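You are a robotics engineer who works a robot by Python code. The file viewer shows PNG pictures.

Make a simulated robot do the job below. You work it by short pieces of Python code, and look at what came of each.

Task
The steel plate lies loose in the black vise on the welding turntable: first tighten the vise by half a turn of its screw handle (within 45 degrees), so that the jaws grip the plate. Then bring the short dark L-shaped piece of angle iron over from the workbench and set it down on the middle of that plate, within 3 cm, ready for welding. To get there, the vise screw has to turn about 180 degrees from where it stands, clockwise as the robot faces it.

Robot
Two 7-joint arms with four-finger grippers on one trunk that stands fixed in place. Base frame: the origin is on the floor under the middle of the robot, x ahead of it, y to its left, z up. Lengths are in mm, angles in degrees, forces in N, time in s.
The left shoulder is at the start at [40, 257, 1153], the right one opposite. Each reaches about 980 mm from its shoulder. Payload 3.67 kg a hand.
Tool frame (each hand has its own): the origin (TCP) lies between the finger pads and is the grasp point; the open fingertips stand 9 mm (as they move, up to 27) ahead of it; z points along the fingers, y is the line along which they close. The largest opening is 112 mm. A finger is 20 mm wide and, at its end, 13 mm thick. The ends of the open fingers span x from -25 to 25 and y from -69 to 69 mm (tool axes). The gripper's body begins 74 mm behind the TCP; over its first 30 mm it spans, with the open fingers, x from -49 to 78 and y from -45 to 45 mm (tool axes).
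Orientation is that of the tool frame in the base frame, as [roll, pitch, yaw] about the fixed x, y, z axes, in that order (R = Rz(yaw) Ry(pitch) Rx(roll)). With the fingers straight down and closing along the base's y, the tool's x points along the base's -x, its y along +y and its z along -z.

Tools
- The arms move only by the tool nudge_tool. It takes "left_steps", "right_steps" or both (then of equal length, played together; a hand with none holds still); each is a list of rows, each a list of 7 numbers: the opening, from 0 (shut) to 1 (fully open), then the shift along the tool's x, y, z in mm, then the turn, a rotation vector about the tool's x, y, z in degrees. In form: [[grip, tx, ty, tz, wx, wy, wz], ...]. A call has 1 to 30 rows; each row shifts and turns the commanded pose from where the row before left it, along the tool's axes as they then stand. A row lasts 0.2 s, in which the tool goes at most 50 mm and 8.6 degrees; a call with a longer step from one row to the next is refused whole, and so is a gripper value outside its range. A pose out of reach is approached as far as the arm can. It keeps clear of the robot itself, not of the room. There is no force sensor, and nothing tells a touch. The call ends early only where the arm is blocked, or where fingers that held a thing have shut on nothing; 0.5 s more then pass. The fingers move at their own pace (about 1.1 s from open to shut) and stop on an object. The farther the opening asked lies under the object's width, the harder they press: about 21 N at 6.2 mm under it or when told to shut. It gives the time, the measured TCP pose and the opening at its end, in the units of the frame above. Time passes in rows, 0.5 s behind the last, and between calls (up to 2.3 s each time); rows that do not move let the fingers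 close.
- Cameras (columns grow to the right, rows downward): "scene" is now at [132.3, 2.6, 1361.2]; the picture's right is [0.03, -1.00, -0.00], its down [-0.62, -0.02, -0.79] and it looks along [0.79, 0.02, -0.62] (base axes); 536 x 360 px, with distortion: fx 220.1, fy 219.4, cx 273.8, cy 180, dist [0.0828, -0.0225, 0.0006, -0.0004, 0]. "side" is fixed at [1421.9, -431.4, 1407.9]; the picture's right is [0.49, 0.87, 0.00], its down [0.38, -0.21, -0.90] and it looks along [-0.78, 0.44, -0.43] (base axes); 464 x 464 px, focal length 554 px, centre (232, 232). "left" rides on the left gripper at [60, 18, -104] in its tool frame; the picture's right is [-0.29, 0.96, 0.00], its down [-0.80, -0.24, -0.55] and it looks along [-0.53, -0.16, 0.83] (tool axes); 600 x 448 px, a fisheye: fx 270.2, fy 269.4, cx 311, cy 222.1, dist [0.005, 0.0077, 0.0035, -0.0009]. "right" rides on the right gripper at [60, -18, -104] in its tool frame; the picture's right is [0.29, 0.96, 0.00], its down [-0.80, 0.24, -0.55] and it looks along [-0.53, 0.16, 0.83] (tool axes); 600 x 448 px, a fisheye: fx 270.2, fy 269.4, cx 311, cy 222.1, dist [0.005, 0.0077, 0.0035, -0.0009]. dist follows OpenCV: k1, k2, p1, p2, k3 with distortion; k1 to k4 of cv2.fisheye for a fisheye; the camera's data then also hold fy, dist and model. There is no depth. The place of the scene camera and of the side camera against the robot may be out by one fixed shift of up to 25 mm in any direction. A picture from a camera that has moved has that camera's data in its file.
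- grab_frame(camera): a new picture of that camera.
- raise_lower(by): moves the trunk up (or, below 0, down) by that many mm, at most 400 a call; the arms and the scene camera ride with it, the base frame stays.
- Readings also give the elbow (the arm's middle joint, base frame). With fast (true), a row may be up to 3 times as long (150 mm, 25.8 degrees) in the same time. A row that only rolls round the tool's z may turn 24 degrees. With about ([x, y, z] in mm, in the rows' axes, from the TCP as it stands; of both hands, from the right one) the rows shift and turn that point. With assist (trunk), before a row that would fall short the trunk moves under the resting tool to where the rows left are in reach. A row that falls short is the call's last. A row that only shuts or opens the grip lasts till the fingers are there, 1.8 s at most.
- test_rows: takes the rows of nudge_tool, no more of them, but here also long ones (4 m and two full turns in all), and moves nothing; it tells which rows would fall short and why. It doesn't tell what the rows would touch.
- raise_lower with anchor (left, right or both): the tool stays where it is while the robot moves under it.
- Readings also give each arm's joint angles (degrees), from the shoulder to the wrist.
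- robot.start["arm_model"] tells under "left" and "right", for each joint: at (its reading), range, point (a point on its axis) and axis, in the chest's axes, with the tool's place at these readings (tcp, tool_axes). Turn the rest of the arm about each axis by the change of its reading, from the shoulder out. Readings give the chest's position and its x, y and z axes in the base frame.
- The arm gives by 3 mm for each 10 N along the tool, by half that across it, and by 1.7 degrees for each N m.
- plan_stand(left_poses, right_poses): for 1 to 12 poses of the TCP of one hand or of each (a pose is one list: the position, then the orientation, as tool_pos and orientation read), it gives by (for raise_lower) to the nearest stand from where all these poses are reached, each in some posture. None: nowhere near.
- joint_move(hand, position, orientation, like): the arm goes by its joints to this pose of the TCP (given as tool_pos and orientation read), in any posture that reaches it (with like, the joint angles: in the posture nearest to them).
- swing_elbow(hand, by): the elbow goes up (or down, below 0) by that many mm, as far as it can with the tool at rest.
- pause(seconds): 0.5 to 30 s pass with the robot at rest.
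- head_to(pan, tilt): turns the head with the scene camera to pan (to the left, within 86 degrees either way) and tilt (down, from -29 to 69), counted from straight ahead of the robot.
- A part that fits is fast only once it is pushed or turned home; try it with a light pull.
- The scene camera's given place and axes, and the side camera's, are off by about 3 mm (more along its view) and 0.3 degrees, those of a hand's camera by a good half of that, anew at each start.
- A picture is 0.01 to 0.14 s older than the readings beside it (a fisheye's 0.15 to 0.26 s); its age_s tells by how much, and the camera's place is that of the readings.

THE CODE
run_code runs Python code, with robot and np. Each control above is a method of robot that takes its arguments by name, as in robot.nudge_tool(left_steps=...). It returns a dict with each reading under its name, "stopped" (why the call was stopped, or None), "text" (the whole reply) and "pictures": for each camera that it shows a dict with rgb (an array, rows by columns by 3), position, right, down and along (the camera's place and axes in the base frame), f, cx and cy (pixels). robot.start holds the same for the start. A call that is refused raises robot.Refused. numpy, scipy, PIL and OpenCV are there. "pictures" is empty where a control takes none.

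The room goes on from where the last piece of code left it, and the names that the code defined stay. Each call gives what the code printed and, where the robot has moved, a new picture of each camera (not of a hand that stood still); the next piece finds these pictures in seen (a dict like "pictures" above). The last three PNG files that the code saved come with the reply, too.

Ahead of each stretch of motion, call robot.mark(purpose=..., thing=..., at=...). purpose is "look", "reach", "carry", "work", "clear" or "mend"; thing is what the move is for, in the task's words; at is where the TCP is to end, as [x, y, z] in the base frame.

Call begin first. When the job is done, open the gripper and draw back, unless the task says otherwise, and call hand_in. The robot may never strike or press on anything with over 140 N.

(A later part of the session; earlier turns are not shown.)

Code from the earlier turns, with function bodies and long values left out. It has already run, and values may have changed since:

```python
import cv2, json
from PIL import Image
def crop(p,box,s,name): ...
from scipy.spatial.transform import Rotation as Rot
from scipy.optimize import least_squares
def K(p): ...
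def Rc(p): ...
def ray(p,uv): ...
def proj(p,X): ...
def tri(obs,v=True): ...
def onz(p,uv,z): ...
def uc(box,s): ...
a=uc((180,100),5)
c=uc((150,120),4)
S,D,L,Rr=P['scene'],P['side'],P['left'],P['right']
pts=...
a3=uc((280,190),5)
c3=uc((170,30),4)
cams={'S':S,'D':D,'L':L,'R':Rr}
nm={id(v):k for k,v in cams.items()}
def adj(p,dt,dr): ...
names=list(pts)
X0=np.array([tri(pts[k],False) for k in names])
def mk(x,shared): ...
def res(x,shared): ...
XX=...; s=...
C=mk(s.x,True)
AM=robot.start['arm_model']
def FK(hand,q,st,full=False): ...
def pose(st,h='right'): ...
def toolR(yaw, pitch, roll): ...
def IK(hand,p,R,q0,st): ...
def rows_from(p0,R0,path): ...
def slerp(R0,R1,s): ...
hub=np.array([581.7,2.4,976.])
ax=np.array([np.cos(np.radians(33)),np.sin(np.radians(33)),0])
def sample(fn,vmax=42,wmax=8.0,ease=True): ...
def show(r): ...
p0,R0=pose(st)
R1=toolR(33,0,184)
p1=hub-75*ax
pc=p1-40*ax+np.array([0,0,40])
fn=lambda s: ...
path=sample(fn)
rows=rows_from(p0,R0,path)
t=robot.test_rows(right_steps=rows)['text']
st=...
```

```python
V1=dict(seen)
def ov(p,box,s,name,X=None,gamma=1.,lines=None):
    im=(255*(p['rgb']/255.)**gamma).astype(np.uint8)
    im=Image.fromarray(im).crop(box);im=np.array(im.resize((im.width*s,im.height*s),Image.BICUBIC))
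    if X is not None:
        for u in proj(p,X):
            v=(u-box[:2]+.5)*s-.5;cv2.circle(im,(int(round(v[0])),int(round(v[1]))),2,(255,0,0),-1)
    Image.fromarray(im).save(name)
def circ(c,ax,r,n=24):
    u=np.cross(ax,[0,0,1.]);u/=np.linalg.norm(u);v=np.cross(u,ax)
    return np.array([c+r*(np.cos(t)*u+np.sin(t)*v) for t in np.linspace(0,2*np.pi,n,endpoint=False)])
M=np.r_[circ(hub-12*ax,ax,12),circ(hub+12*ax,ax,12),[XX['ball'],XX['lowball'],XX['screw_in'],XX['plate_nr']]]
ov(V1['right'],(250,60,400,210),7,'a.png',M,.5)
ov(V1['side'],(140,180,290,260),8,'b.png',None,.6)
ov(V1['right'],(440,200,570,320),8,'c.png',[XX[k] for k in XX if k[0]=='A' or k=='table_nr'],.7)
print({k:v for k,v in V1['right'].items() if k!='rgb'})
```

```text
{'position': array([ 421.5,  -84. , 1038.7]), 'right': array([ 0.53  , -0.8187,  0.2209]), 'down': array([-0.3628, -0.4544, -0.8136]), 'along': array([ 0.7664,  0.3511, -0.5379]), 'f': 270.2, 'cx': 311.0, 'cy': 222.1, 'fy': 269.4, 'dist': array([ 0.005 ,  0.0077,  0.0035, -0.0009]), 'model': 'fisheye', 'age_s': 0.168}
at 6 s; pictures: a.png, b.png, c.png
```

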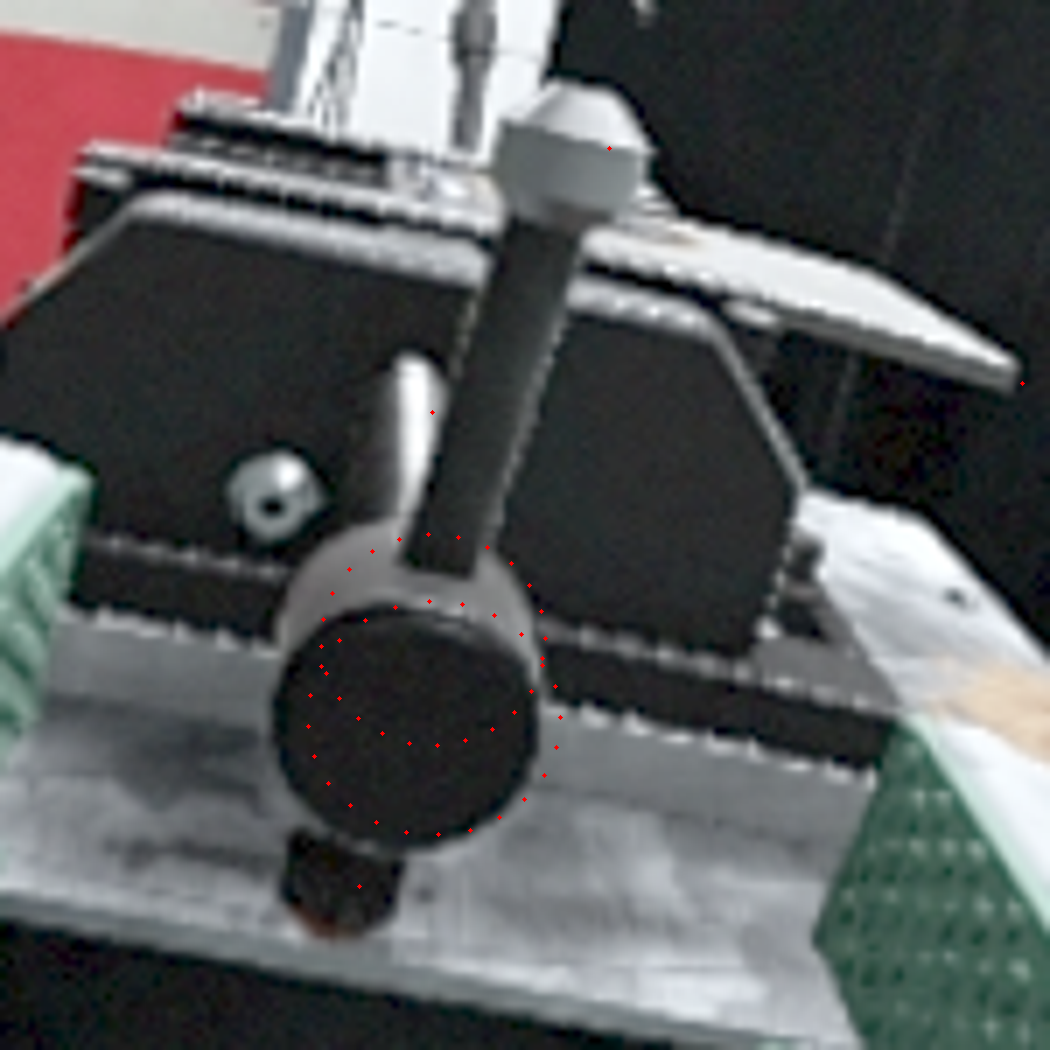

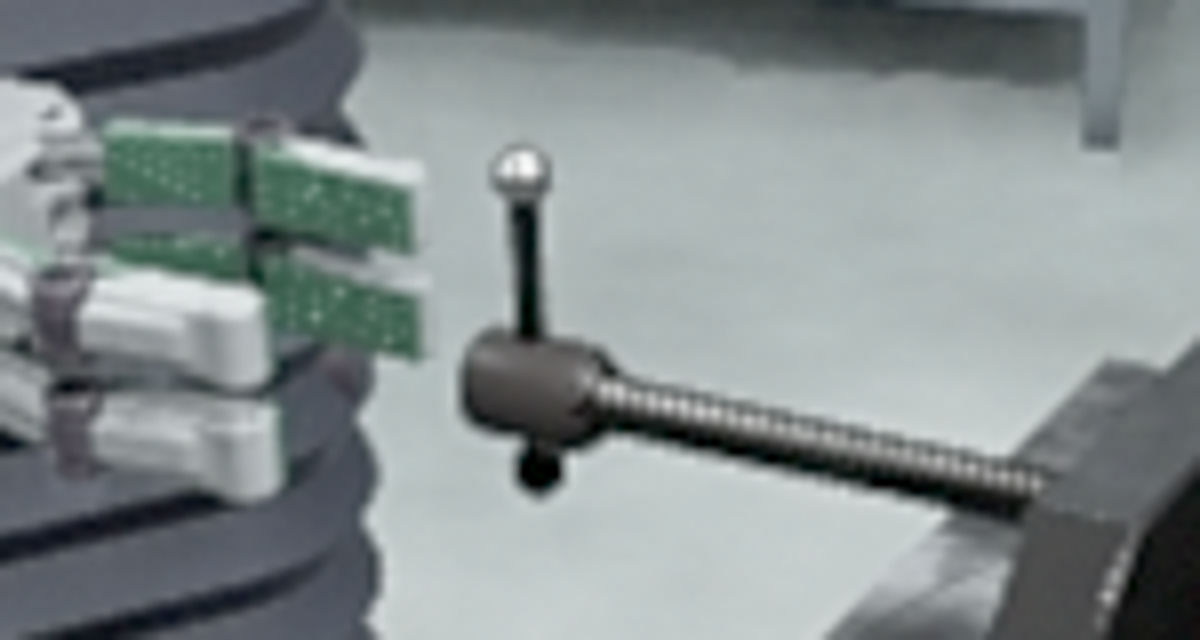

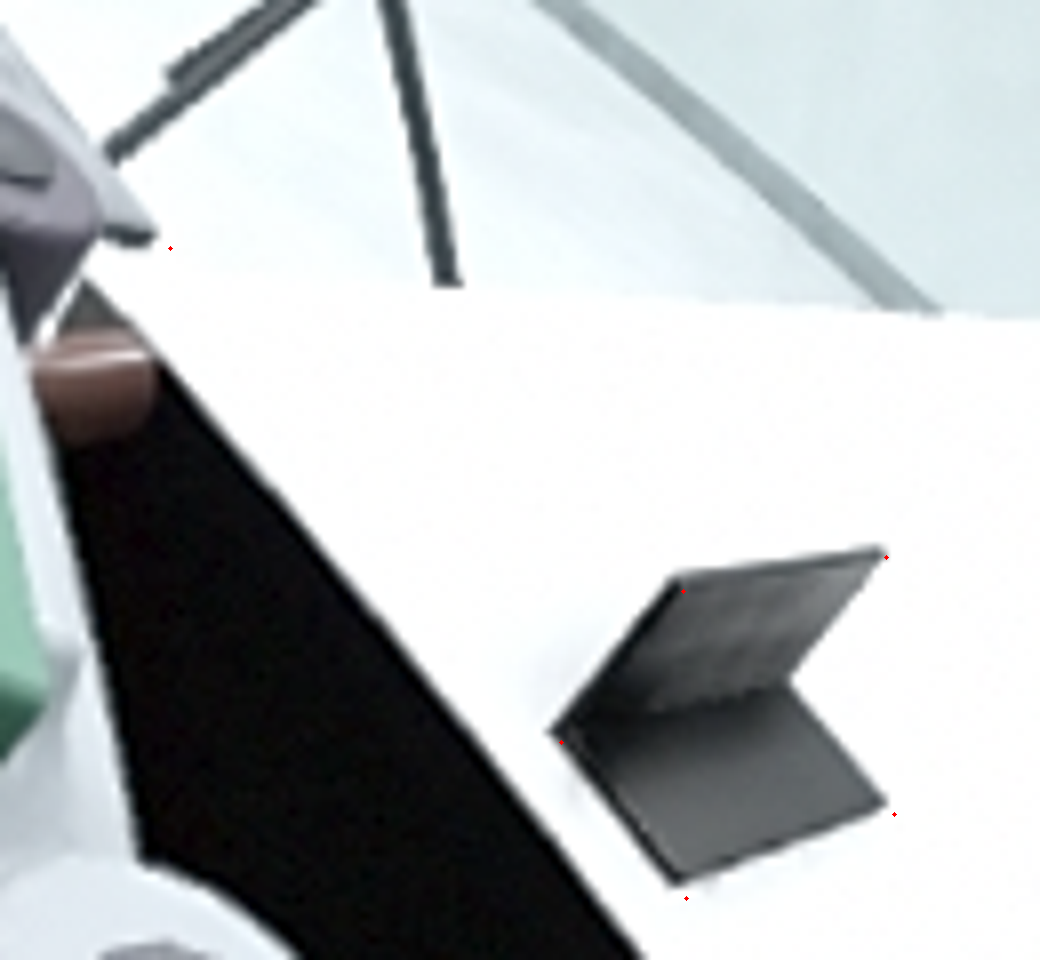

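```python
p,R=pose(st)
def tips(st,z):
    p,R=pose(st);w=st['right_gripper_width']/2
    return np.array([p+R@[x,y,z] for x in(-25,-5,5,25) for y in(-w,w)])
ov(V1['right'],(170,110,460,330),4,'a.png',tips(st,23),.7)
ov(Rr,(80,100,520,340),3,'b.png',tips(robot.start,9),.6)
Dc=dict(C['D']);Dc['rgb']=V1['side']['rgb']
ov(Dc,(140,180,290,260),8,'c.png',tips(st,23),.6)
```

```text
at 6 s; pictures: a.png, b.png, c.png
```

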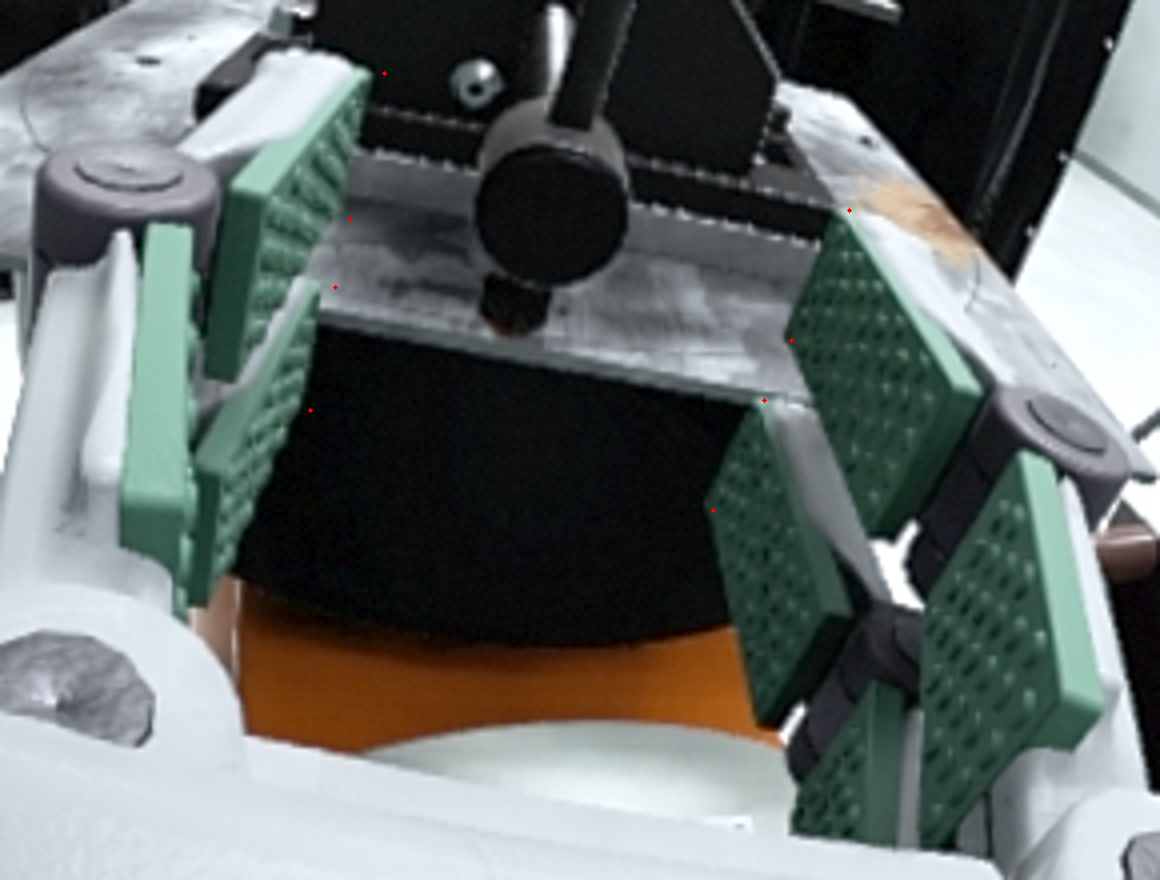

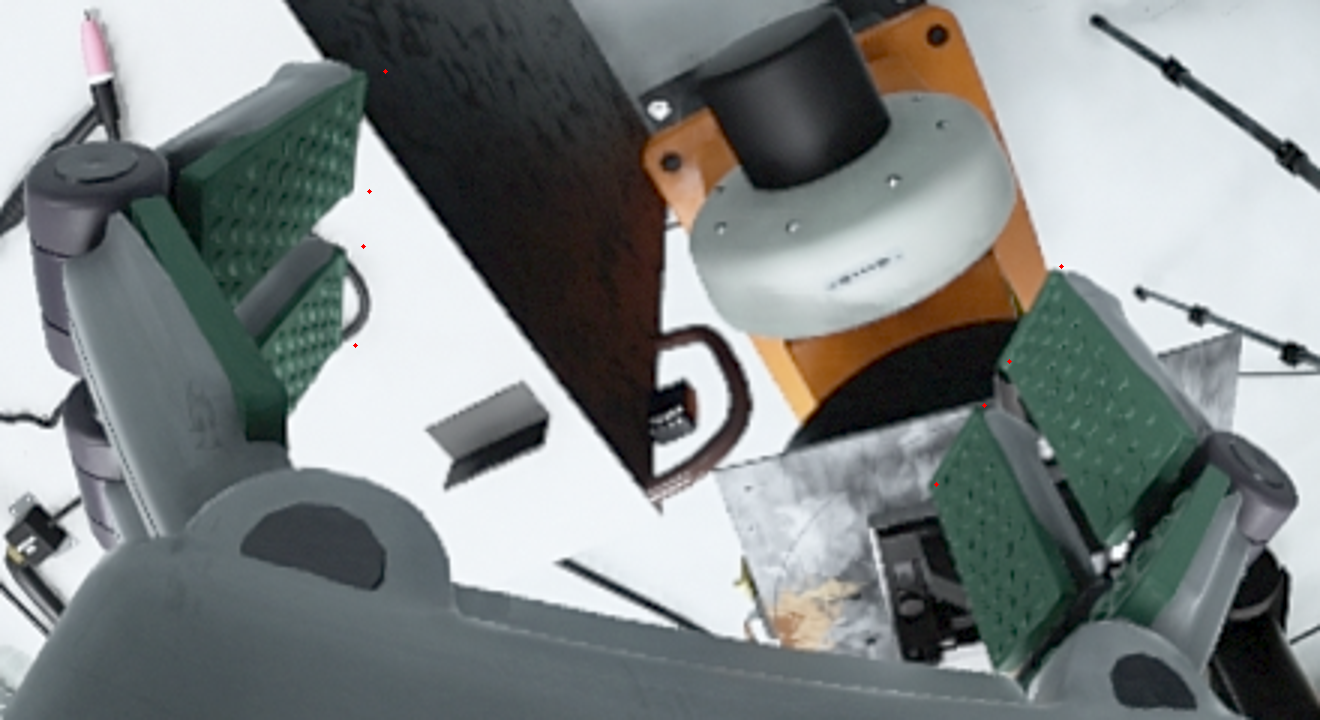

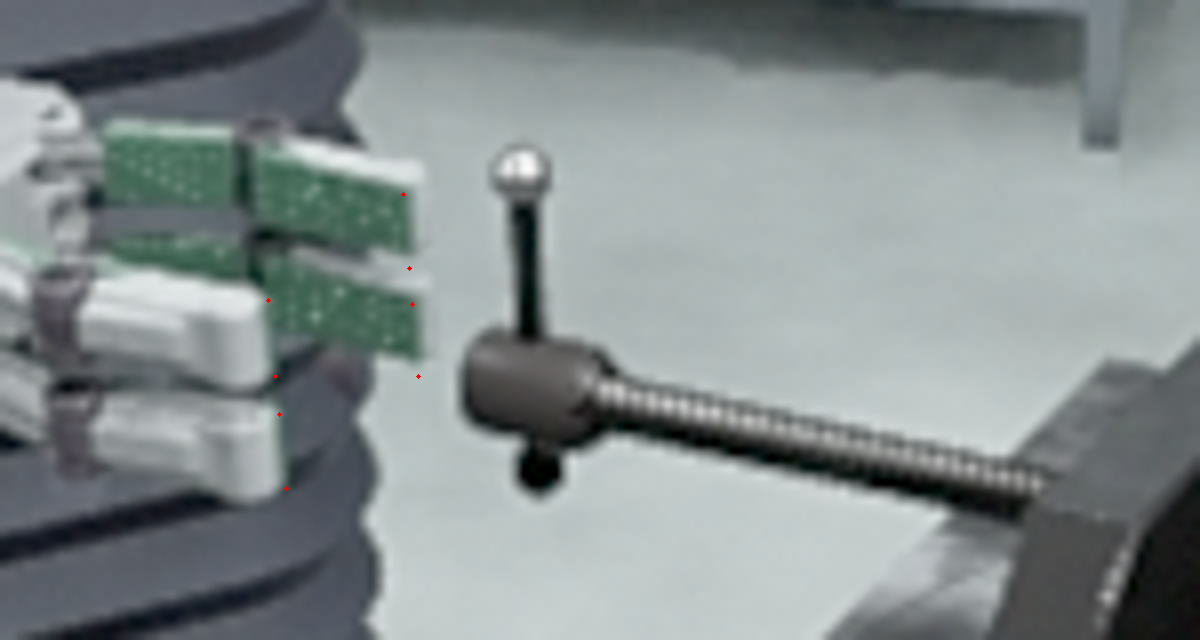

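```python
R2=V1['right'];nm[id(R2)]='R'
h=uc((250,60),7);k2=uc((440,200),8);f1=uc((170,110),4);f0=uc((80,100),3);d1=uc((140,180),8)
pts['ball']=[(S,a(520,372)),(D,d1(521,175)),(L,c(136,250)),(R2,h(571,157))]
pts['lowball']=[(D,d1(539,468)),(R2,h(342,880))]
pts['hub']=[(S,a(505,455)),(D,d1(533,388)),(L,c(203,182)),(R2,h(407,682))]
pts['plate_nr'].append((R2,h(1020,368)))
pts['table_nr'].append((R2,k2(157,232)))
for k,u in dict(A_top_far=(882,547),A_top_near=(675,577),A_heel_near=(549,733),A_toe_near=(677,886),A_toe_far=(888,802)).items(): pts[k].append((R2,k2(*u)))
# fingertips: (picture, state, x, side, ztip index, uv)
st1=st
fing=[(R2,st1,25,-1,0,f1(372,72)),(R2,st1,-5,-1,0,f1(320,287)),(R2,st1,25,1,0,f1(842,210)),(R2,st1,5,1,0,f1(785,338)),(R2,st1,-5,1,0,f1(757,402)),(R2,st1,-25,1,0,f1(704,506)),
(Rr,robot.start,25,-1,1,f0(366,73)),(Rr,robot.start,5,-1,1,f0(353,192)),(Rr,robot.start,-5,-1,1,f0(345,249)),(Rr,robot.start,25,1,1,f0(1054,269)),(Rr,robot.start,5,1,1,f0(1000,363)),(Rr,robot.start,-5,1,1,f0(977,408)),(Rr,robot.start,-25,1,1,f0(929,484)),
(D,st1,25,-1,0,d1(411,182)),(D,st1,5,-1,0,d1(415,253)),(D,st1,-5,-1,0,d1(418,291)),(D,st1,-25,-1,0,d1(423,360)),(D,st1,25,1,0,d1(268,292)),(D,st1,-25,1,0,d1(287,480))]
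names=list(pts);X0=np.array([XX[k] for k in names])
def cal(p,k,x):
    i='SDLR'.index(k);M=Rc(p).T
    return adj(p,M@x[6*i:6*i+3]+(x[24:27] if k in'SD' else 0),M@x[6*i+3:6*i+6])
def res2(x):
    r=[];cc={}
    def G(p):
        if id(p) not in cc: cc[id(p)]=cal(p,nm[id(p)],x)
        return cc[id(p)]
    for i,k in enumerate('SDLR'):
        s=1 if k in 'SD' else .55
        r+=list(x[6*i:6*i+3]/(np.array([2.5,2.5,4])*s))+list(x[6*i+3:6*i+6]/(.25*s))
    r+=list(x[24:27]/12)+[x[27]/3,x[28]/1.5,x[29]/1]
    for n,Xi in zip(names,x[30:].reshape(-1,3)):
        for p,uv in pts[n]: r+=list((proj(G(p),Xi)[0]-uv)/.5)
    for p,s_,xx,sd,zi,uv in fing:
        pp,RR=pose(s_);r+=list((proj(G(p),pp+RR@[xx,sd*(s_['right_gripper_width']/2+x[29]),(23,9)[zi]+x[27+zi]])[0]-uv)/.8)
    return np.array(r)
s=least_squares(res2,np.r_[np.zeros(30),X0.ravel()]);xs=s.x
print(s.cost,s.x[:30].round(2).reshape(-1,6));XX=dict(zip(names,s.x[30:].reshape(-1,3)))
for k,v in XX.items(): print(k,v.round(1))
p,R=pose(st);print(R.round(3))
for k in('hub','ball','lowball','screw_in'):print(k,(R.T@(XX[k]-p)).round(1))
```

```text
38.67593065107225 [[ 0.74  2.15  4.78  0.07  0.03 -0.  ]
 [ 0.85 -3.08 -1.81  0.15  0.16 -0.03]
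 [ 0.34 -0.14  0.61 -0.08 -0.02  0.09]
 [ 1.93 -0.56  0.18 -0.23 -0.03  0.02]
 [-0.55  8.    5.32  0.48 -0.51  0.54]]
ball [ 5.8210e+02 -5.0000e-01  1.0303e+03]
hub [581.8   3.1 975.1]
lowball [579.6   4.1 952.2]
screw_in [702.9  81.4 974.8]
plate_nr [845.6  19.5 999.1]
plate_nl [ 767.8  136.6 1000.4]
plate_fr [968.5  97.7 999.7]
plate_fl [890.9 215.3 997.4]
table_nr [ 749.9 -134.6  909.3]
bolt [705.4 192.9 946.5]
weld [882.3 142.8 998.7]
A_top_far [ 848.2 -326.3  890.5]
A_top_near [ 777.9 -256.2  890. ]
A_heel_near [ 778.5 -256.1  851. ]
A_toe_near [ 750.1 -283.6  852.4]
A_toe_far [ 822.2 -354.1  853.3]
table_nl [518.2 209.3 908. ]
hole [707.6 278.5 907.7]
[[ 0.036  0.542  0.84 ]
 [-0.06  -0.838  0.543]
 [ 0.998 -0.07   0.002]]
hub [-2.3  0.1 76.4]
ball [53.1 -0.5 74.8]
lowball [-25.2  -0.3  75. ]
screw_in [-2.900e+00  2.000e-01  2.206e+02]
at 6 s; pictures: none, as the robot has not moved
```

```python
robot.mark(purpose='reach',thing='vise screw handle',at=list(map(float,p+R@[-2,0,68])))
rows=[[.5,-1,0,20,0,0,0],[.45,-1,0,26,0,0,0],[.42,0,0,16,0,0,0],[.38,0,0,6,0,0,0],[0,0,0,0,0,0,0]]
st=robot.nudge_tool(right_steps=rows);show(st)
p,R=pose(st)
for k in('hub','ball','lowball','screw_in'):print(k,(R.T@(XX[k]-p)).round(1))
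g=robot.grab_frame(camera='side')['pictures']['side'];ov(g,(140,180,290,260),7,'b.png',None,.6)
g=robot.grab_frame(camera='right')['pictures']['right'];ov(cal(g,'R',xs),(200,60,420,330),4,'a.png',np.r_[circ(p+R@[0,0,-5],R[:,2],12),[XX['ball']]],.6)
```

```text
None {'t': 7.9, 'left_tool_pos': [557.8, 180.6, 1225.8], 'right_tool_pos': [574.5, -1.6, 978.6], 'right_orientation': [-88.9, -86.0, -58.2], 'right_gripper_width': 26.2, 'right_joint angles': [88.6, 45.0, -115.6, 124.8, -33.7, -53.5, -59.6], 'right_elbow': [309.9, -487.7, 1135.6], "right joints allow a turn about the tool's z of": [360.0, -140.0], 'chest position': [5.4, 0.2, 1151.1]}
hub [-3.5  0.3  8.7]
ball [51.8 -0.4  7.1]
lowball [-26.4  -0.2   7.3]
screw_in [ -4.    0.3 152.9]
at 8 s; pictures: scene, right, side, b.png, a.png
```

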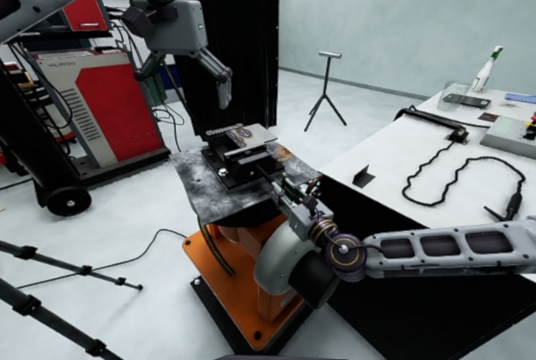

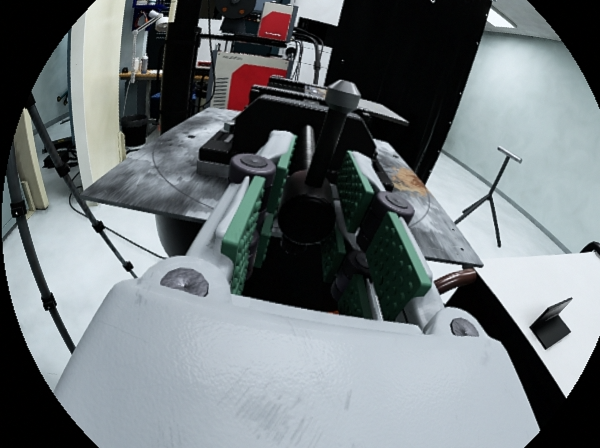

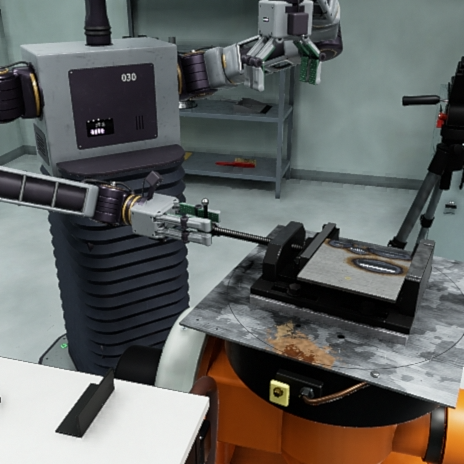

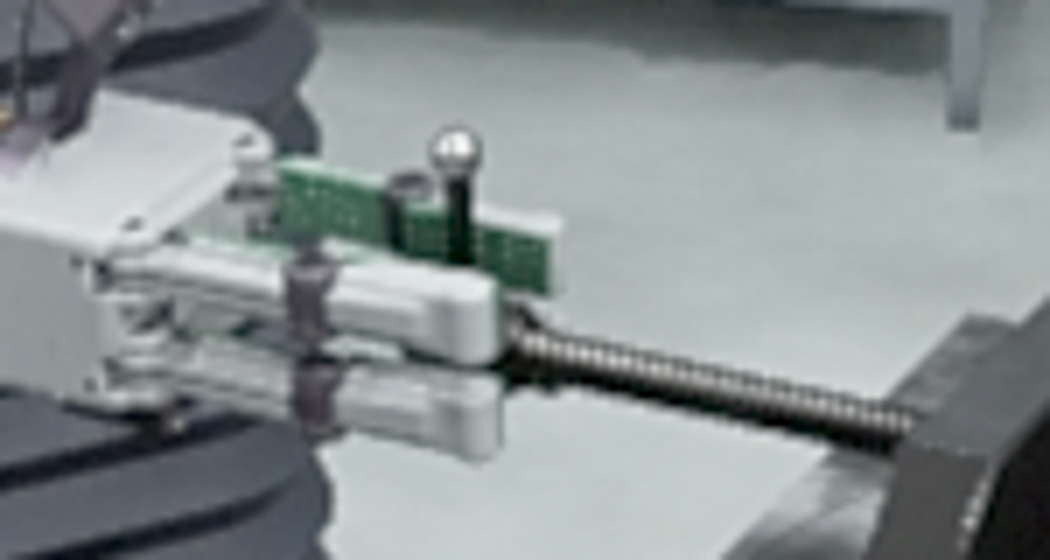

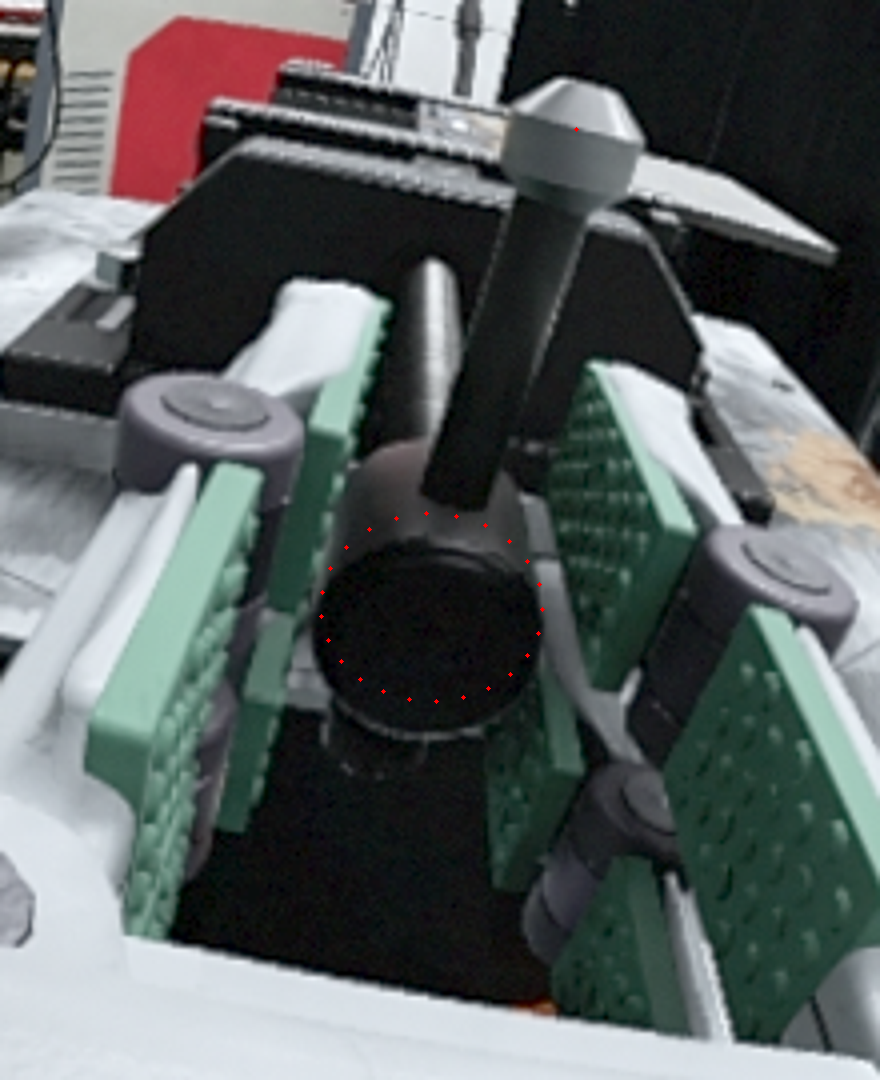

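```python
V2=dict(seen);st2=st
gc=cal(g,'R',xs);u=uc((200,60),4)
edge=[(314,630),(330,585),(375,551),(430,541),(485,552),(528,588),(543,635),(525,690),(480,727),(430,737),(380,725),(335,690)]
for z in(-3,-5,-7):
    Q=[]
    for e in edge:
        o,d=ray(gc,u(*e));o=R.T@(o-p);d=R.T@d;Q.append((o+d*(z-o[2])/d[2])[:2])
    Q=np.array(Q);print(z,least_squares(lambda x:np.linalg.norm(Q-x[:2],axis=1)-x[2],[0,0,12]).x.round(2))
F=tri([(gc,u(429,641)),(cal(R2,'R',xs),h(405,727)),(cal(D,'D',xs),d1(484,378))]);print(R.T@(F-p))
rows=[[0,0,0,0,0,0,w] for w in [4,8]+[12]*13+[8,4]]
print(sum(r[6] for r in rows),robot.test_rows(right_steps=rows,about=[-3.5,0.2,0])['text'])
```

```text
-3 [-5.27  1.26 13.08]
-5 [-3.99  0.9  12.82]
-7 [-2.7   0.55 12.56]
[570.4  -4.8 974.8] [array([-0.2,  0.3]), array([0.8, 1.1]), array([ 0.3, -0.4])]
[-3.72016977  0.73521824 -5.17020349]
180 every row is in reach
at 8 s; pictures: scene, side
```

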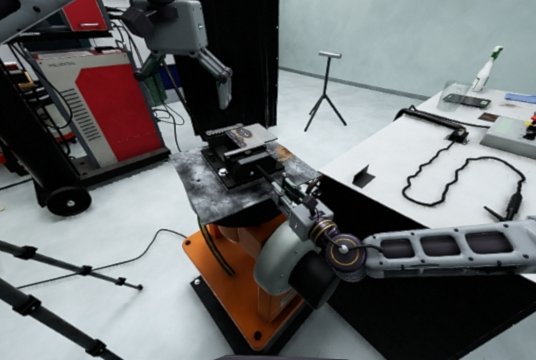

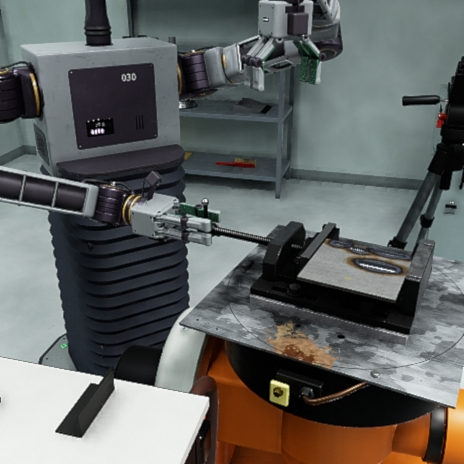

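```python
robot.mark(purpose='work',thing='vise screw handle',at=list(map(float,p+R@[-7,0.8,0])))
rows=[[0,0,0,0,0,0,w] for w in [4,7]+[8.4]*10+[5]]
st=robot.nudge_tool(right_steps=rows,about=[-3.5,0.4,0]);show(st)
def chk():
    global p,R,g
    p,R=pose(st)
    print('turn',Rot.from_matrix(pose(st2)[1].T@R).as_rotvec(degrees=True).round(1))
    for k in('hub','screw_in'):print(k,(R.T@(XX[k]-p)).round(1))
    g=robot.grab_frame(camera='side')['pictures']['side'];ov(g,(120,180,340,290),5,'b.png',None,.6)
    g=robot.grab_frame(camera='right')['pictures']['right'];ov(cal(g,'R',xs),(200,60,420,330),4,'a.png',np.r_[circ(F,ax,12.7),[p+R@[51.8,-.4,7.1]]],.6)
chk()
```

```text
None {'t': 11.0, 'left_tool_pos': [557.1, 181.5, 1226.1], 'right_tool_pos': [577.4, -4.2, 973.0], 'right_orientation': [-89.9, 14.1, -56.5], 'right_gripper_width': 26.2, 'right_joint angles': [61.4, 49.3, -88.5, 123.9, -34.0, -42.9, 23.4], 'right_elbow': [261.6, -501.4, 1031.2], "right joints allow a turn about the tool's z of": [270.0, -240.0], 'chest position': [5.2, 1.6, 1151.6]}
turn [  0.4  -0.5 100.1]
hub [-4.  -1.1  7.7]
screw_in [ -2.5  -0.9 151.9]
at 11 s; pictures: scene, right, side, b.png, a.png
```

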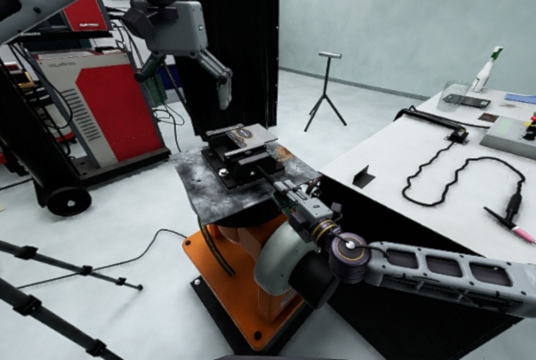

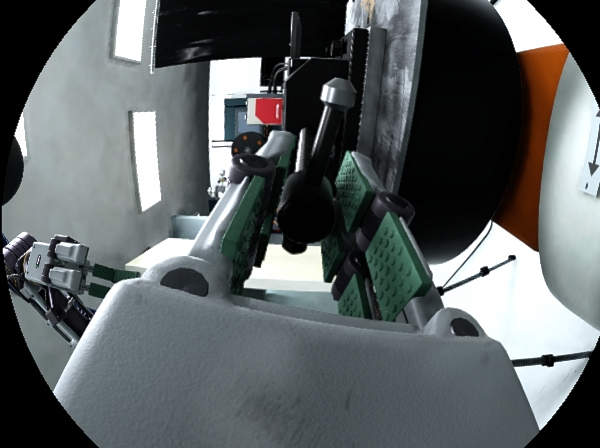

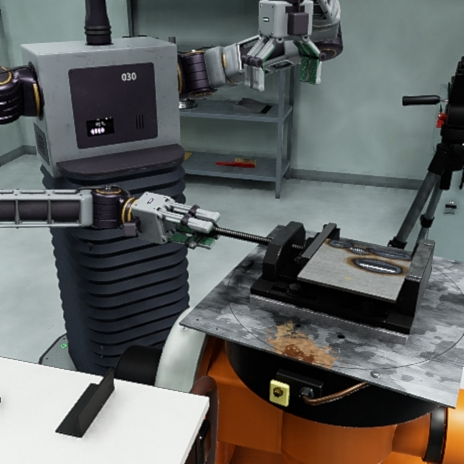

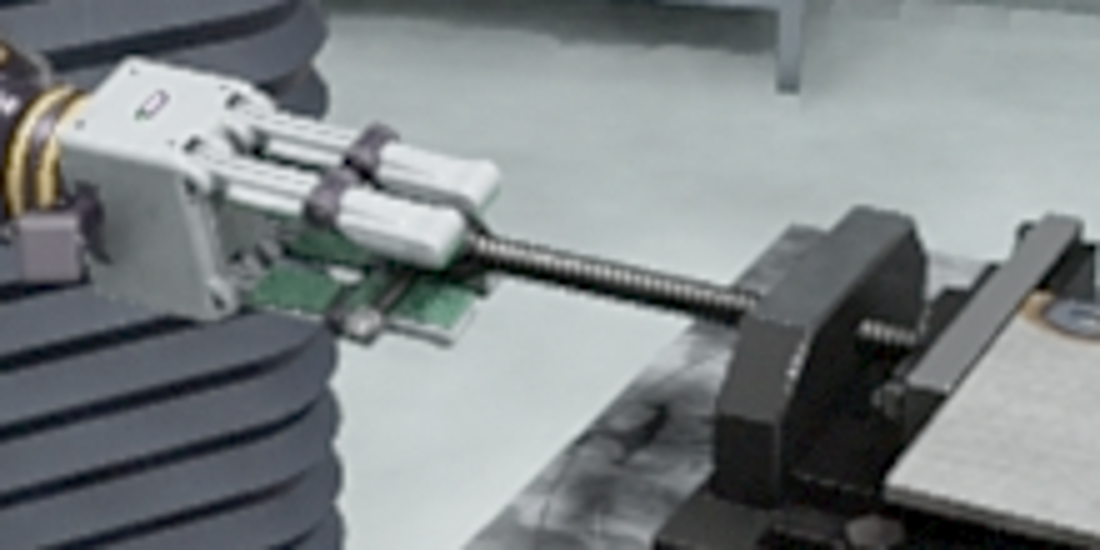

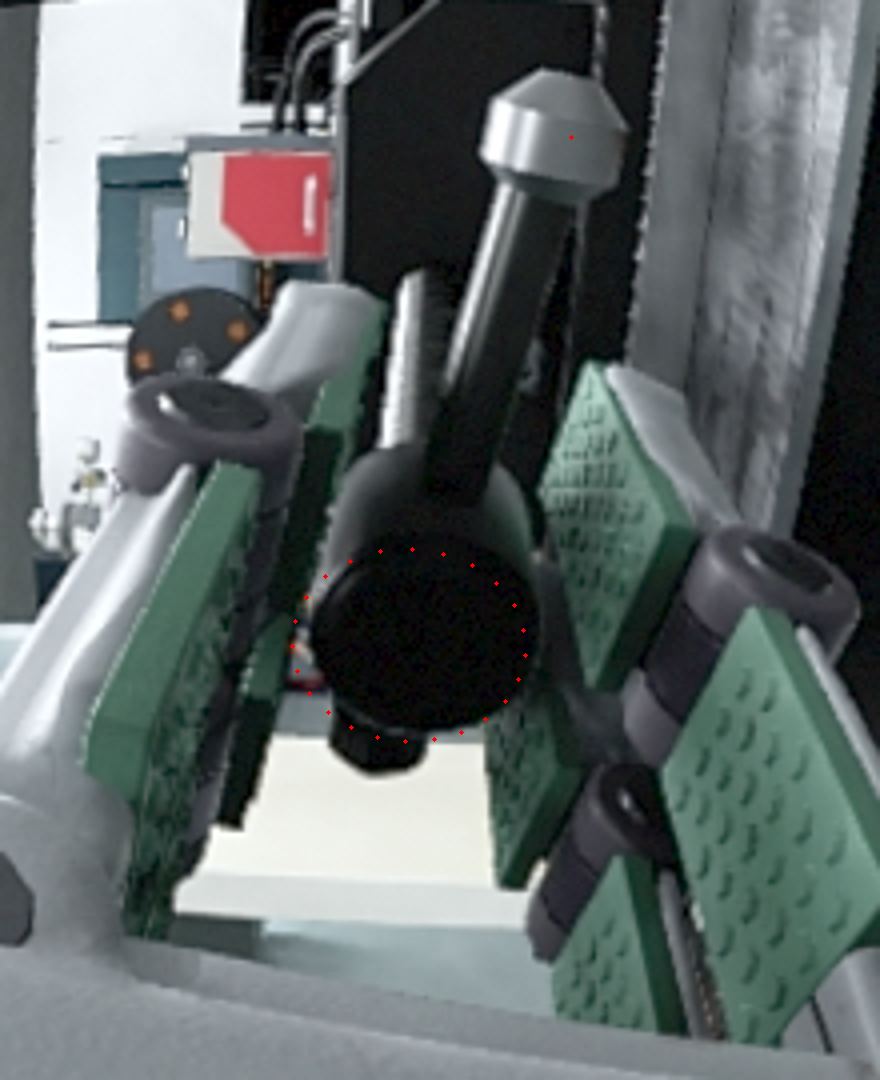

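```python
rows=[[0,0,0,0,0,0,w] for w in [4,7]+[8.4]*7+[7.5,4.7]]
st=robot.nudge_tool(right_steps=rows,about=[-3.5,0.2,0]);show(st);chk()
```

```text
None {'t': 13.6, 'left_tool_pos': [557.3, 181.6, 1226.1], 'right_tool_pos': [576.2, 0.5, 971.2], 'right_orientation': [88.2, 83.9, 121.4], 'right_gripper_width': 26.2, 'right_joint angles': [39.0, 45.2, -65.9, 123.9, -29.4, -36.3, 86.8], 'right_elbow': [218.9, -488.1, 952.5], "right joints allow a turn about the tool's z of": [190.0, -320.0], 'chest position': [5.3, 0.8, 1151.4]}
turn [-1.000e-01  5.000e-01 -1.779e+02]
hub [-3.9 -0.5  6.1]
screw_in [ -3.2  -1.3 150.4]
at 14 s; pictures: scene, right, side, b.png, a.png
```

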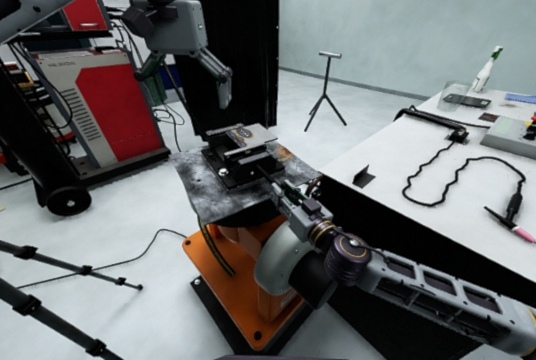

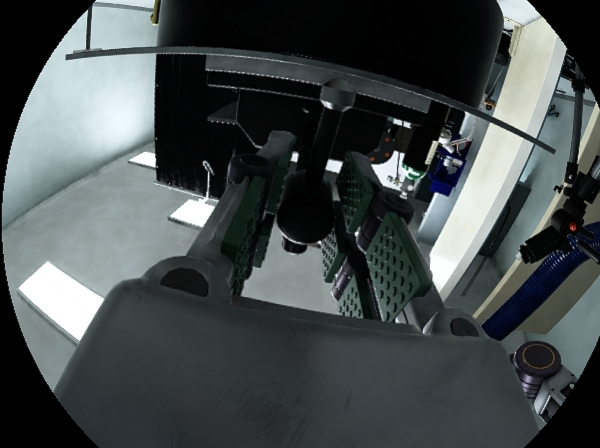

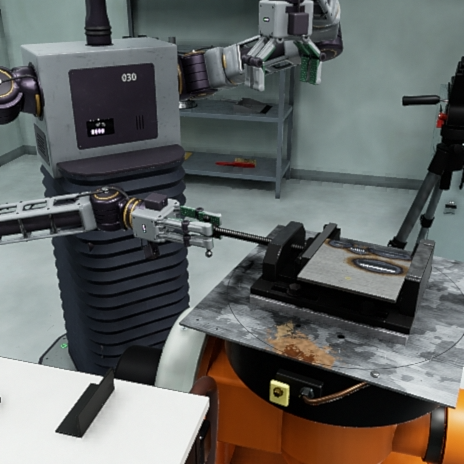

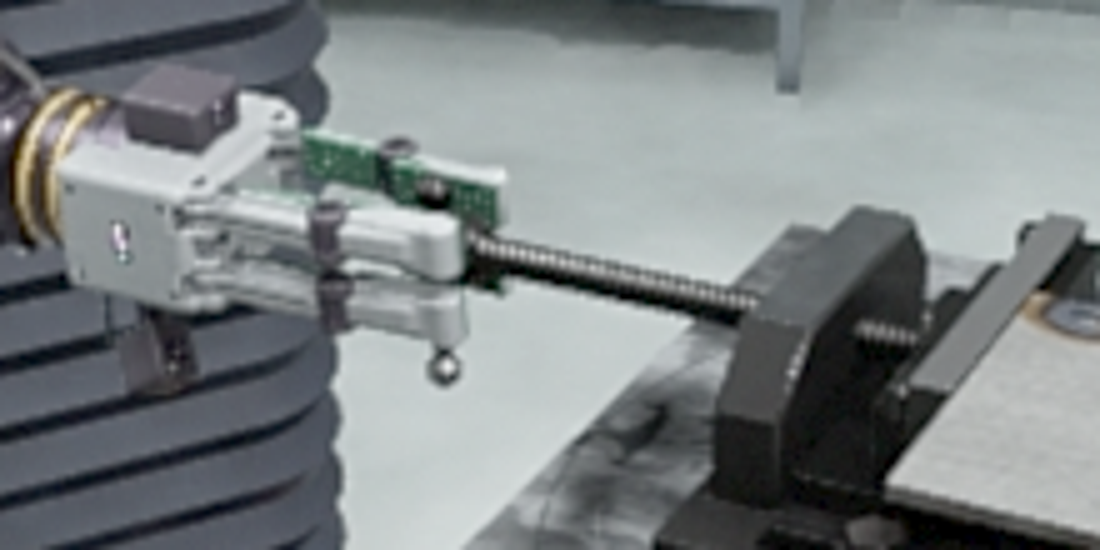

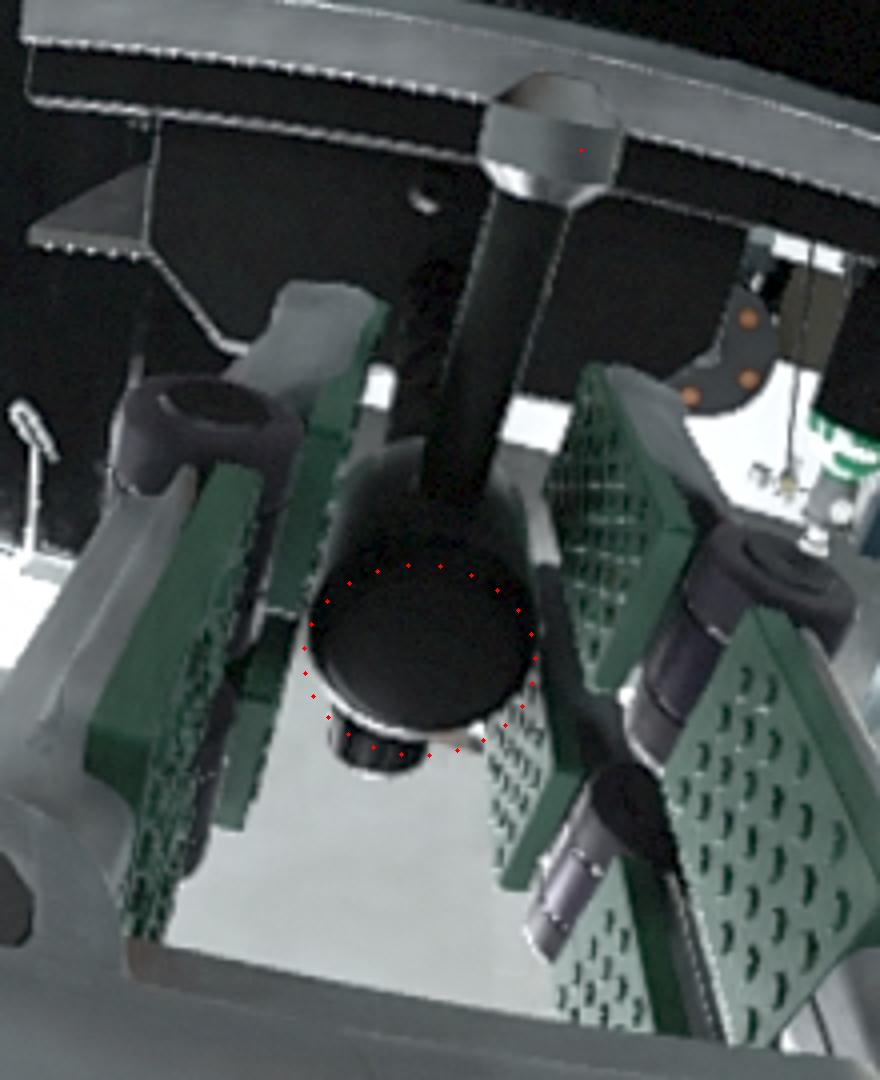

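```python
An,Af=XX['A_top_near'],XX['A_top_far'];dA=Af-An;dA[2]=0;LA=np.linalg.norm(dA);dA/=LA;yawA=np.degrees(np.arctan2(dA[1],dA[0]));print(LA,yawA)
PC=np.mean([XX[k] for k in XX if k.startswith('plate')],0);print(PC)
lf=np.array([-ax[1],ax[0],0]);ez=np.array([0,0,1.])
G=An+38*dA;G[2]=851+45
PL=PC-12*ax+15*lf+45*ez
def bez(Pp,s):
    Pp=[np.array(x,float) for x in Pp]
    while len(Pp)>1:Pp=[(1-s)*A+s*B for A,B in zip(Pp,Pp[1:])]
    return Pp[0]
sm=lambda s,a=0,b=1:(lambda t:t*t*(3-2*t))(np.clip((s-a)/(b-a),0,1))
p0,R0=pose(st)
for roll in(0,-180):
    RG=toolR(yawA,40,roll);pre=G-45*RG[:,2]+25*ez
    pb=p0-50*ax
    def fn(s):
        if s<.2: return (.5,p0+(pb-p0)*s/.2,slerp(R0,toolR(33,0,6),s/.2))
        t=(s-.2)/.8
        return (.5-.1*t,bez([pb,pb-40*ax+[0,-30,5],[600,-170,1000],pre],t),toolR(33+(yawA-33)*t,40*t,6+(roll-6)*t))
    path=sample(fn);print(len(path))
    path2=[(0,G,RG)]+[(0,bez([G,G+200*ez,PL+[-70,-200,90],PL+90*ez,PL],t),toolR(yawA+(33-yawA)*sm(t,.1,.8),40,roll)) for t in np.linspace(0,1,11)[1:]]
    q=np.array(st['right_joint angles'])
    for i,(gg,pp,RR) in enumerate(path+path2):
        q,e=IK('right',pp,RR,q,st);J=FK('right',q,st,True)[2]
        if i%2==0 or i==len(path+path2)-1:print(pp.round(),q.round(),round(e,1),J[3].round(),J[5].round())
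    print(robot.test_rows(right_steps=rows_from(p0,R0,path[::2]+path2))['text'])
```

```text
99.27404949458099 -44.86534058418699
[868.21628848 117.28827053 999.16094119]
15
[563.  -8. 971.] [ 38.  47. -66. 126. -30. -36.  88.] 0.0 [ 210. -493.  955.] [ 377. -129.  971.]
[529. -40. 973.] [ 35.  52. -66. 134. -28. -47.  85.] 0.0 [ 190. -514.  965.] [ 332. -140.  985.]
[533. -73. 977.] [ 37.  49. -64. 137. -19. -66.  78.] 0.0 [ 203. -502.  960.] [ 321. -123. 1016.]
[ 560. -112.  981.] [ 40.  44. -61. 134. -11. -82.  74.] 0.0 [ 227. -482.  956.] [ 348. -110. 1046.]
[ 608. -155.  980.] [ 44.  39. -56. 125.  -4. -93.  73.] 0.0 [ 255. -456.  957.] [ 412. -106. 1071.]
[ 672. -199.  973.] [ 49.  33. -52. 109.   1. -98.  72.] 0.0 [ 286. -425.  964.] [ 504. -112. 1088.]
[ 741. -238.  960.] [ 55.  26. -50.  89.   3. -98.  72.] 0.0 [ 319. -386.  980.] [ 603. -127. 1093.]
[ 780. -259.  950.] [ 59.  21. -49.  76.   3. -96.  73.] 0.0 [ 339. -359.  996.] [ 660. -139. 1092.]
[ 804. -271.  967.] [ 62.  20. -48.  70.   4. -93.  71.] 0.0 [ 350. -352. 1013.] [ 684. -152. 1109.]
[ 802. -194. 1061.] [ 68.  18. -47.  76.  11. -94.  59.] 0.0 [ 365. -339. 1043.] [ 654. -111. 1203.]
[ 810.  -79. 1104.] [ 70.  14. -45.  77.  26. -81.  37.] 0.0 [ 374. -318. 1057.] [ 640.  -86. 1247.]
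[ 828.   36. 1108.] [ 74.   4. -44.  61.  41. -69.  11.] 0.0 [ 386. -259. 1080.] [ 679.  -45. 1250.]
[ 846.  112. 1075.] [ 78.  -7. -45.  44.  42. -60.   4.] 0.0 [ 384. -193. 1103.] [ 704.   20. 1217.]
[ 850.  123. 1044.] [ 77.  -8. -46.  41.  42. -57.   4.] 0.0 [ 381. -182. 1095.] [ 708.   31. 1187.]
every row is in reach
26
[562.  -8. 971.] [ 38.  47. -66. 126. -30. -36.  88.] 0.0 [ 210. -493.  955.] [ 377. -129.  971.]
[531. -32. 972.] [ 37.  53. -67. 132. -30. -42.  82.] 0.0 [ 192. -516.  970.] [ 340. -144.  977.]
[528. -46. 973.] [ 41.  53. -71. 135. -26. -52.  66.] 0.0 [ 203. -518.  981.] [ 327. -136.  991.]
[529. -60. 975.] [ 45.  53. -74. 137. -22. -62.  51.] 0.0 [ 216. -516.  992.] [ 321. -129. 1005.]
[535. -77. 978.] [ 50.  52. -76. 137. -16. -70.  37.] 0.0 [ 231. -512. 1003.] [ 322. -122. 1019.]
[546. -95. 979.] [ 55.  50. -78. 136. -11. -78.  22.] 0.0 [ 247. -506. 1016.] [ 332. -115. 1034.]
[ 562. -114.  981.] [ 60.  49. -79. 133.  -4. -84.   8.] 0.0 [ 263. -501. 1031.] [ 351. -110. 1047.]
[ 583. -135.  981.] [ 65.  48. -80. 130.   2. -89.  -5.] 0.0 [ 278. -494. 1048.] [ 379. -107. 1060.]
[ 610. -157.  980.] [ 70.  46. -82. 124.   9. -92. -19.] 0.0 [ 292. -487. 1065.] [ 415. -106. 1072.]
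[ 643. -180.  977.] [ 74.  44. -83. 117.  16. -93. -34.] 0.0 [ 305. -477. 1082.] [ 461. -108. 1082.]
[ 681. -205.  972.] [ 78.  41. -85. 107.  23. -93. -50.] 0.0 [ 320. -463. 1097.] [ 516. -113. 1089.]
[ 725. -230.  964.] [ 81.  37. -87.  94.  29. -92. -66.] 0.0 [ 337. -441. 1110.] [ 581. -123. 1093.]
[ 770. -253.  953.] [ 84.  32. -89.  80.  34. -89. -83.] 0.0 [ 355. -411. 1118.] [ 645. -136. 1093.]
[ 805. -283.  896.] [ 80.  28. -91.  68.  34. -81. -87.] 0.0 [ 361. -392. 1098.] [ 685. -163. 1038.]
[ 802. -240. 1021.] [ 89.  27. -87.  72.  38. -88. -95.] 0.0 [ 367. -388. 1148.] [ 673. -130. 1163.]
[ 804. -139. 1088.] [  93.   27.  -83.   78.   45.  -77. -113.] 0.0 [ 368. -386. 1171.] [ 640.  -97. 1230.]
[ 818.  -19. 1111.] [  92.   20.  -78.   71.   59.  -60. -143.] 0.0 [ 380. -348. 1169.] [ 656.  -70. 1253.]
[ 838.   82. 1096.] [  90.    6.  -75.   52.   69.  -53. -166.] 0.0 [ 393. -262. 1161.] [ 696.  -11. 1238.]
[ 850.  123. 1044.] [  87.   -2.  -76.   41.   68.  -48. -168.] 0.0 [ 390. -210. 1144.] [ 708.   31. 1187.]
every row is in reach
at 14 s; pictures: scene, side
```

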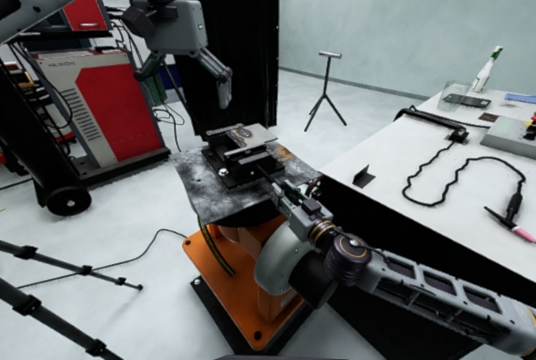

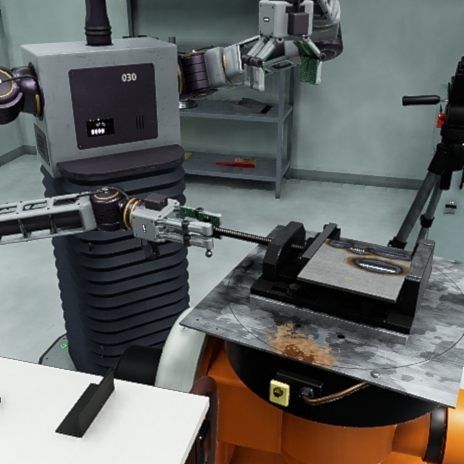

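```python
from scipy.spatial import cKDTree
def box(x,y,z,d=8): return np.array(np.meshgrid(*[np.linspace(a,b,int(abs(b-a)/d)+2) for a,b in(x,y,z)])).reshape(3,-1).T
def handpts(w): return np.r_[box((-25,25),(w/2,w/2+16),(-15,27)),box((-25,25),(-w/2-16,-w/2),(-15,27)),box((-27,27),(w/2,w/2+24),(-74,-15)),box((-27,27),(-w/2-24,-w/2),(-74,-15)),box((-49,90),(-45,45),(-135,-74)),box((-55,55),(-55,55),(-270,-135))]
tn,tl=XX['table_nr'],XX['table_nl']
obs={'handle':np.concatenate([circ(F+t*ax,ax,13) for t in range(0,140,5)]+[circ(XX['hub']+[0,0,t],ax,7) for t in range(-60,30,5)]),
'sheet':np.array([tn+(tl-tn)*s+t*ax for s in np.linspace(0,1,80) for t in range(0,420,6)]),
'vise':np.array([XX['screw_in']*[1,1,0]+t*ax+l*lf+z*ez for t in range(0,260,6) for l in range(-135,85,6) for z in(950,980,1008)])}
trees={k:cKDTree(v) for k,v in obs.items()}
def clear(path,extra=None):
    for gg,pp,RR in path:
        H=handpts(112*gg)
        if extra is not None:H=np.r_[H,extra]
        W=H@RR.T+pp;print(pp.round(),{k:round(t.query(W)[0].min()) for k,t in trees.items()},round(W[:,2].min()))
roll=0;RG=toolR(yawA,40,roll);pre=G-40*RG[:,2]+25*ez
def fn(s):
    if s<.2: return (.45,p0+(pb-p0)*s/.2,slerp(R0,toolR(33,0,6),s/.2))
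    t=(s-.2)/.8
    return (.45-.15*sm(t,.3,1),bez([pb,pb-45*ax+[0,-25,5],[600,-180,1000],pre],t),toolR(33+(yawA-33)*t,40*t,6+(roll-6)*t))
path=sample(fn);clear(path+[(.3,G,RG),(.3,PL,toolR(33,40,0))])
tri([(cal(R2,'R',xs),k2(90,350)),(cal(D,'D',xs),(203,380))])
```

```text
[563.  -8. 971.] {'handle': 11, 'sheet': 67, 'vise': 139} 877
[538. -25. 971.] {'handle': 16, 'sheet': 94, 'vise': 169} 877
[528. -39. 973.] {'handle': 25, 'sheet': 108, 'vise': 180} 883
[527. -56. 975.] {'handle': 28, 'sheet': 115, 'vise': 184} 890
[532. -74. 977.] {'handle': 29, 'sheet': 118, 'vise': 185} 898
[543. -93. 979.] {'handle': 36, 'sheet': 118, 'vise': 183} 906
[ 559. -115.  980.] {'handle': 59, 'sheet': 116, 'vise': 178} 914
[ 581. -137.  981.] {'handle': 72, 'sheet': 110, 'vise': 171} 921
[ 608. -160.  980.] {'handle': 86, 'sheet': 100, 'vise': 161} 926
[ 640. -183.  977.] {'handle': 82, 'sheet': 87, 'vise': 160} 930
[ 673. -205.  972.] {'handle': 73, 'sheet': 72, 'vise': 159} 932
[ 708. -224.  966.] {'handle': 74, 'sheet': 71, 'vise': 154} 929
[ 743. -242.  958.] {'handle': 80, 'sheet': 60, 'vise': 132} 921
[ 769. -255.  951.] {'handle': 97, 'sheet': 38, 'vise': 114} 914
[ 783. -261.  947.] {'handle': 110, 'sheet': 27, 'vise': 103} 910
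[ 805. -283.  896.] {'handle': 111, 'sheet': 21, 'vise': 103} 859
[ 850.  123. 1044.] {'handle': 62, 'sheet': 99, 'vise': 1} 1008
[ 827.3 -139.8  851.7] [array([-2.7, -2.9]), array([-4. ,  1.5])]
at 14 s; pictures: none, as the robot has not moved
```

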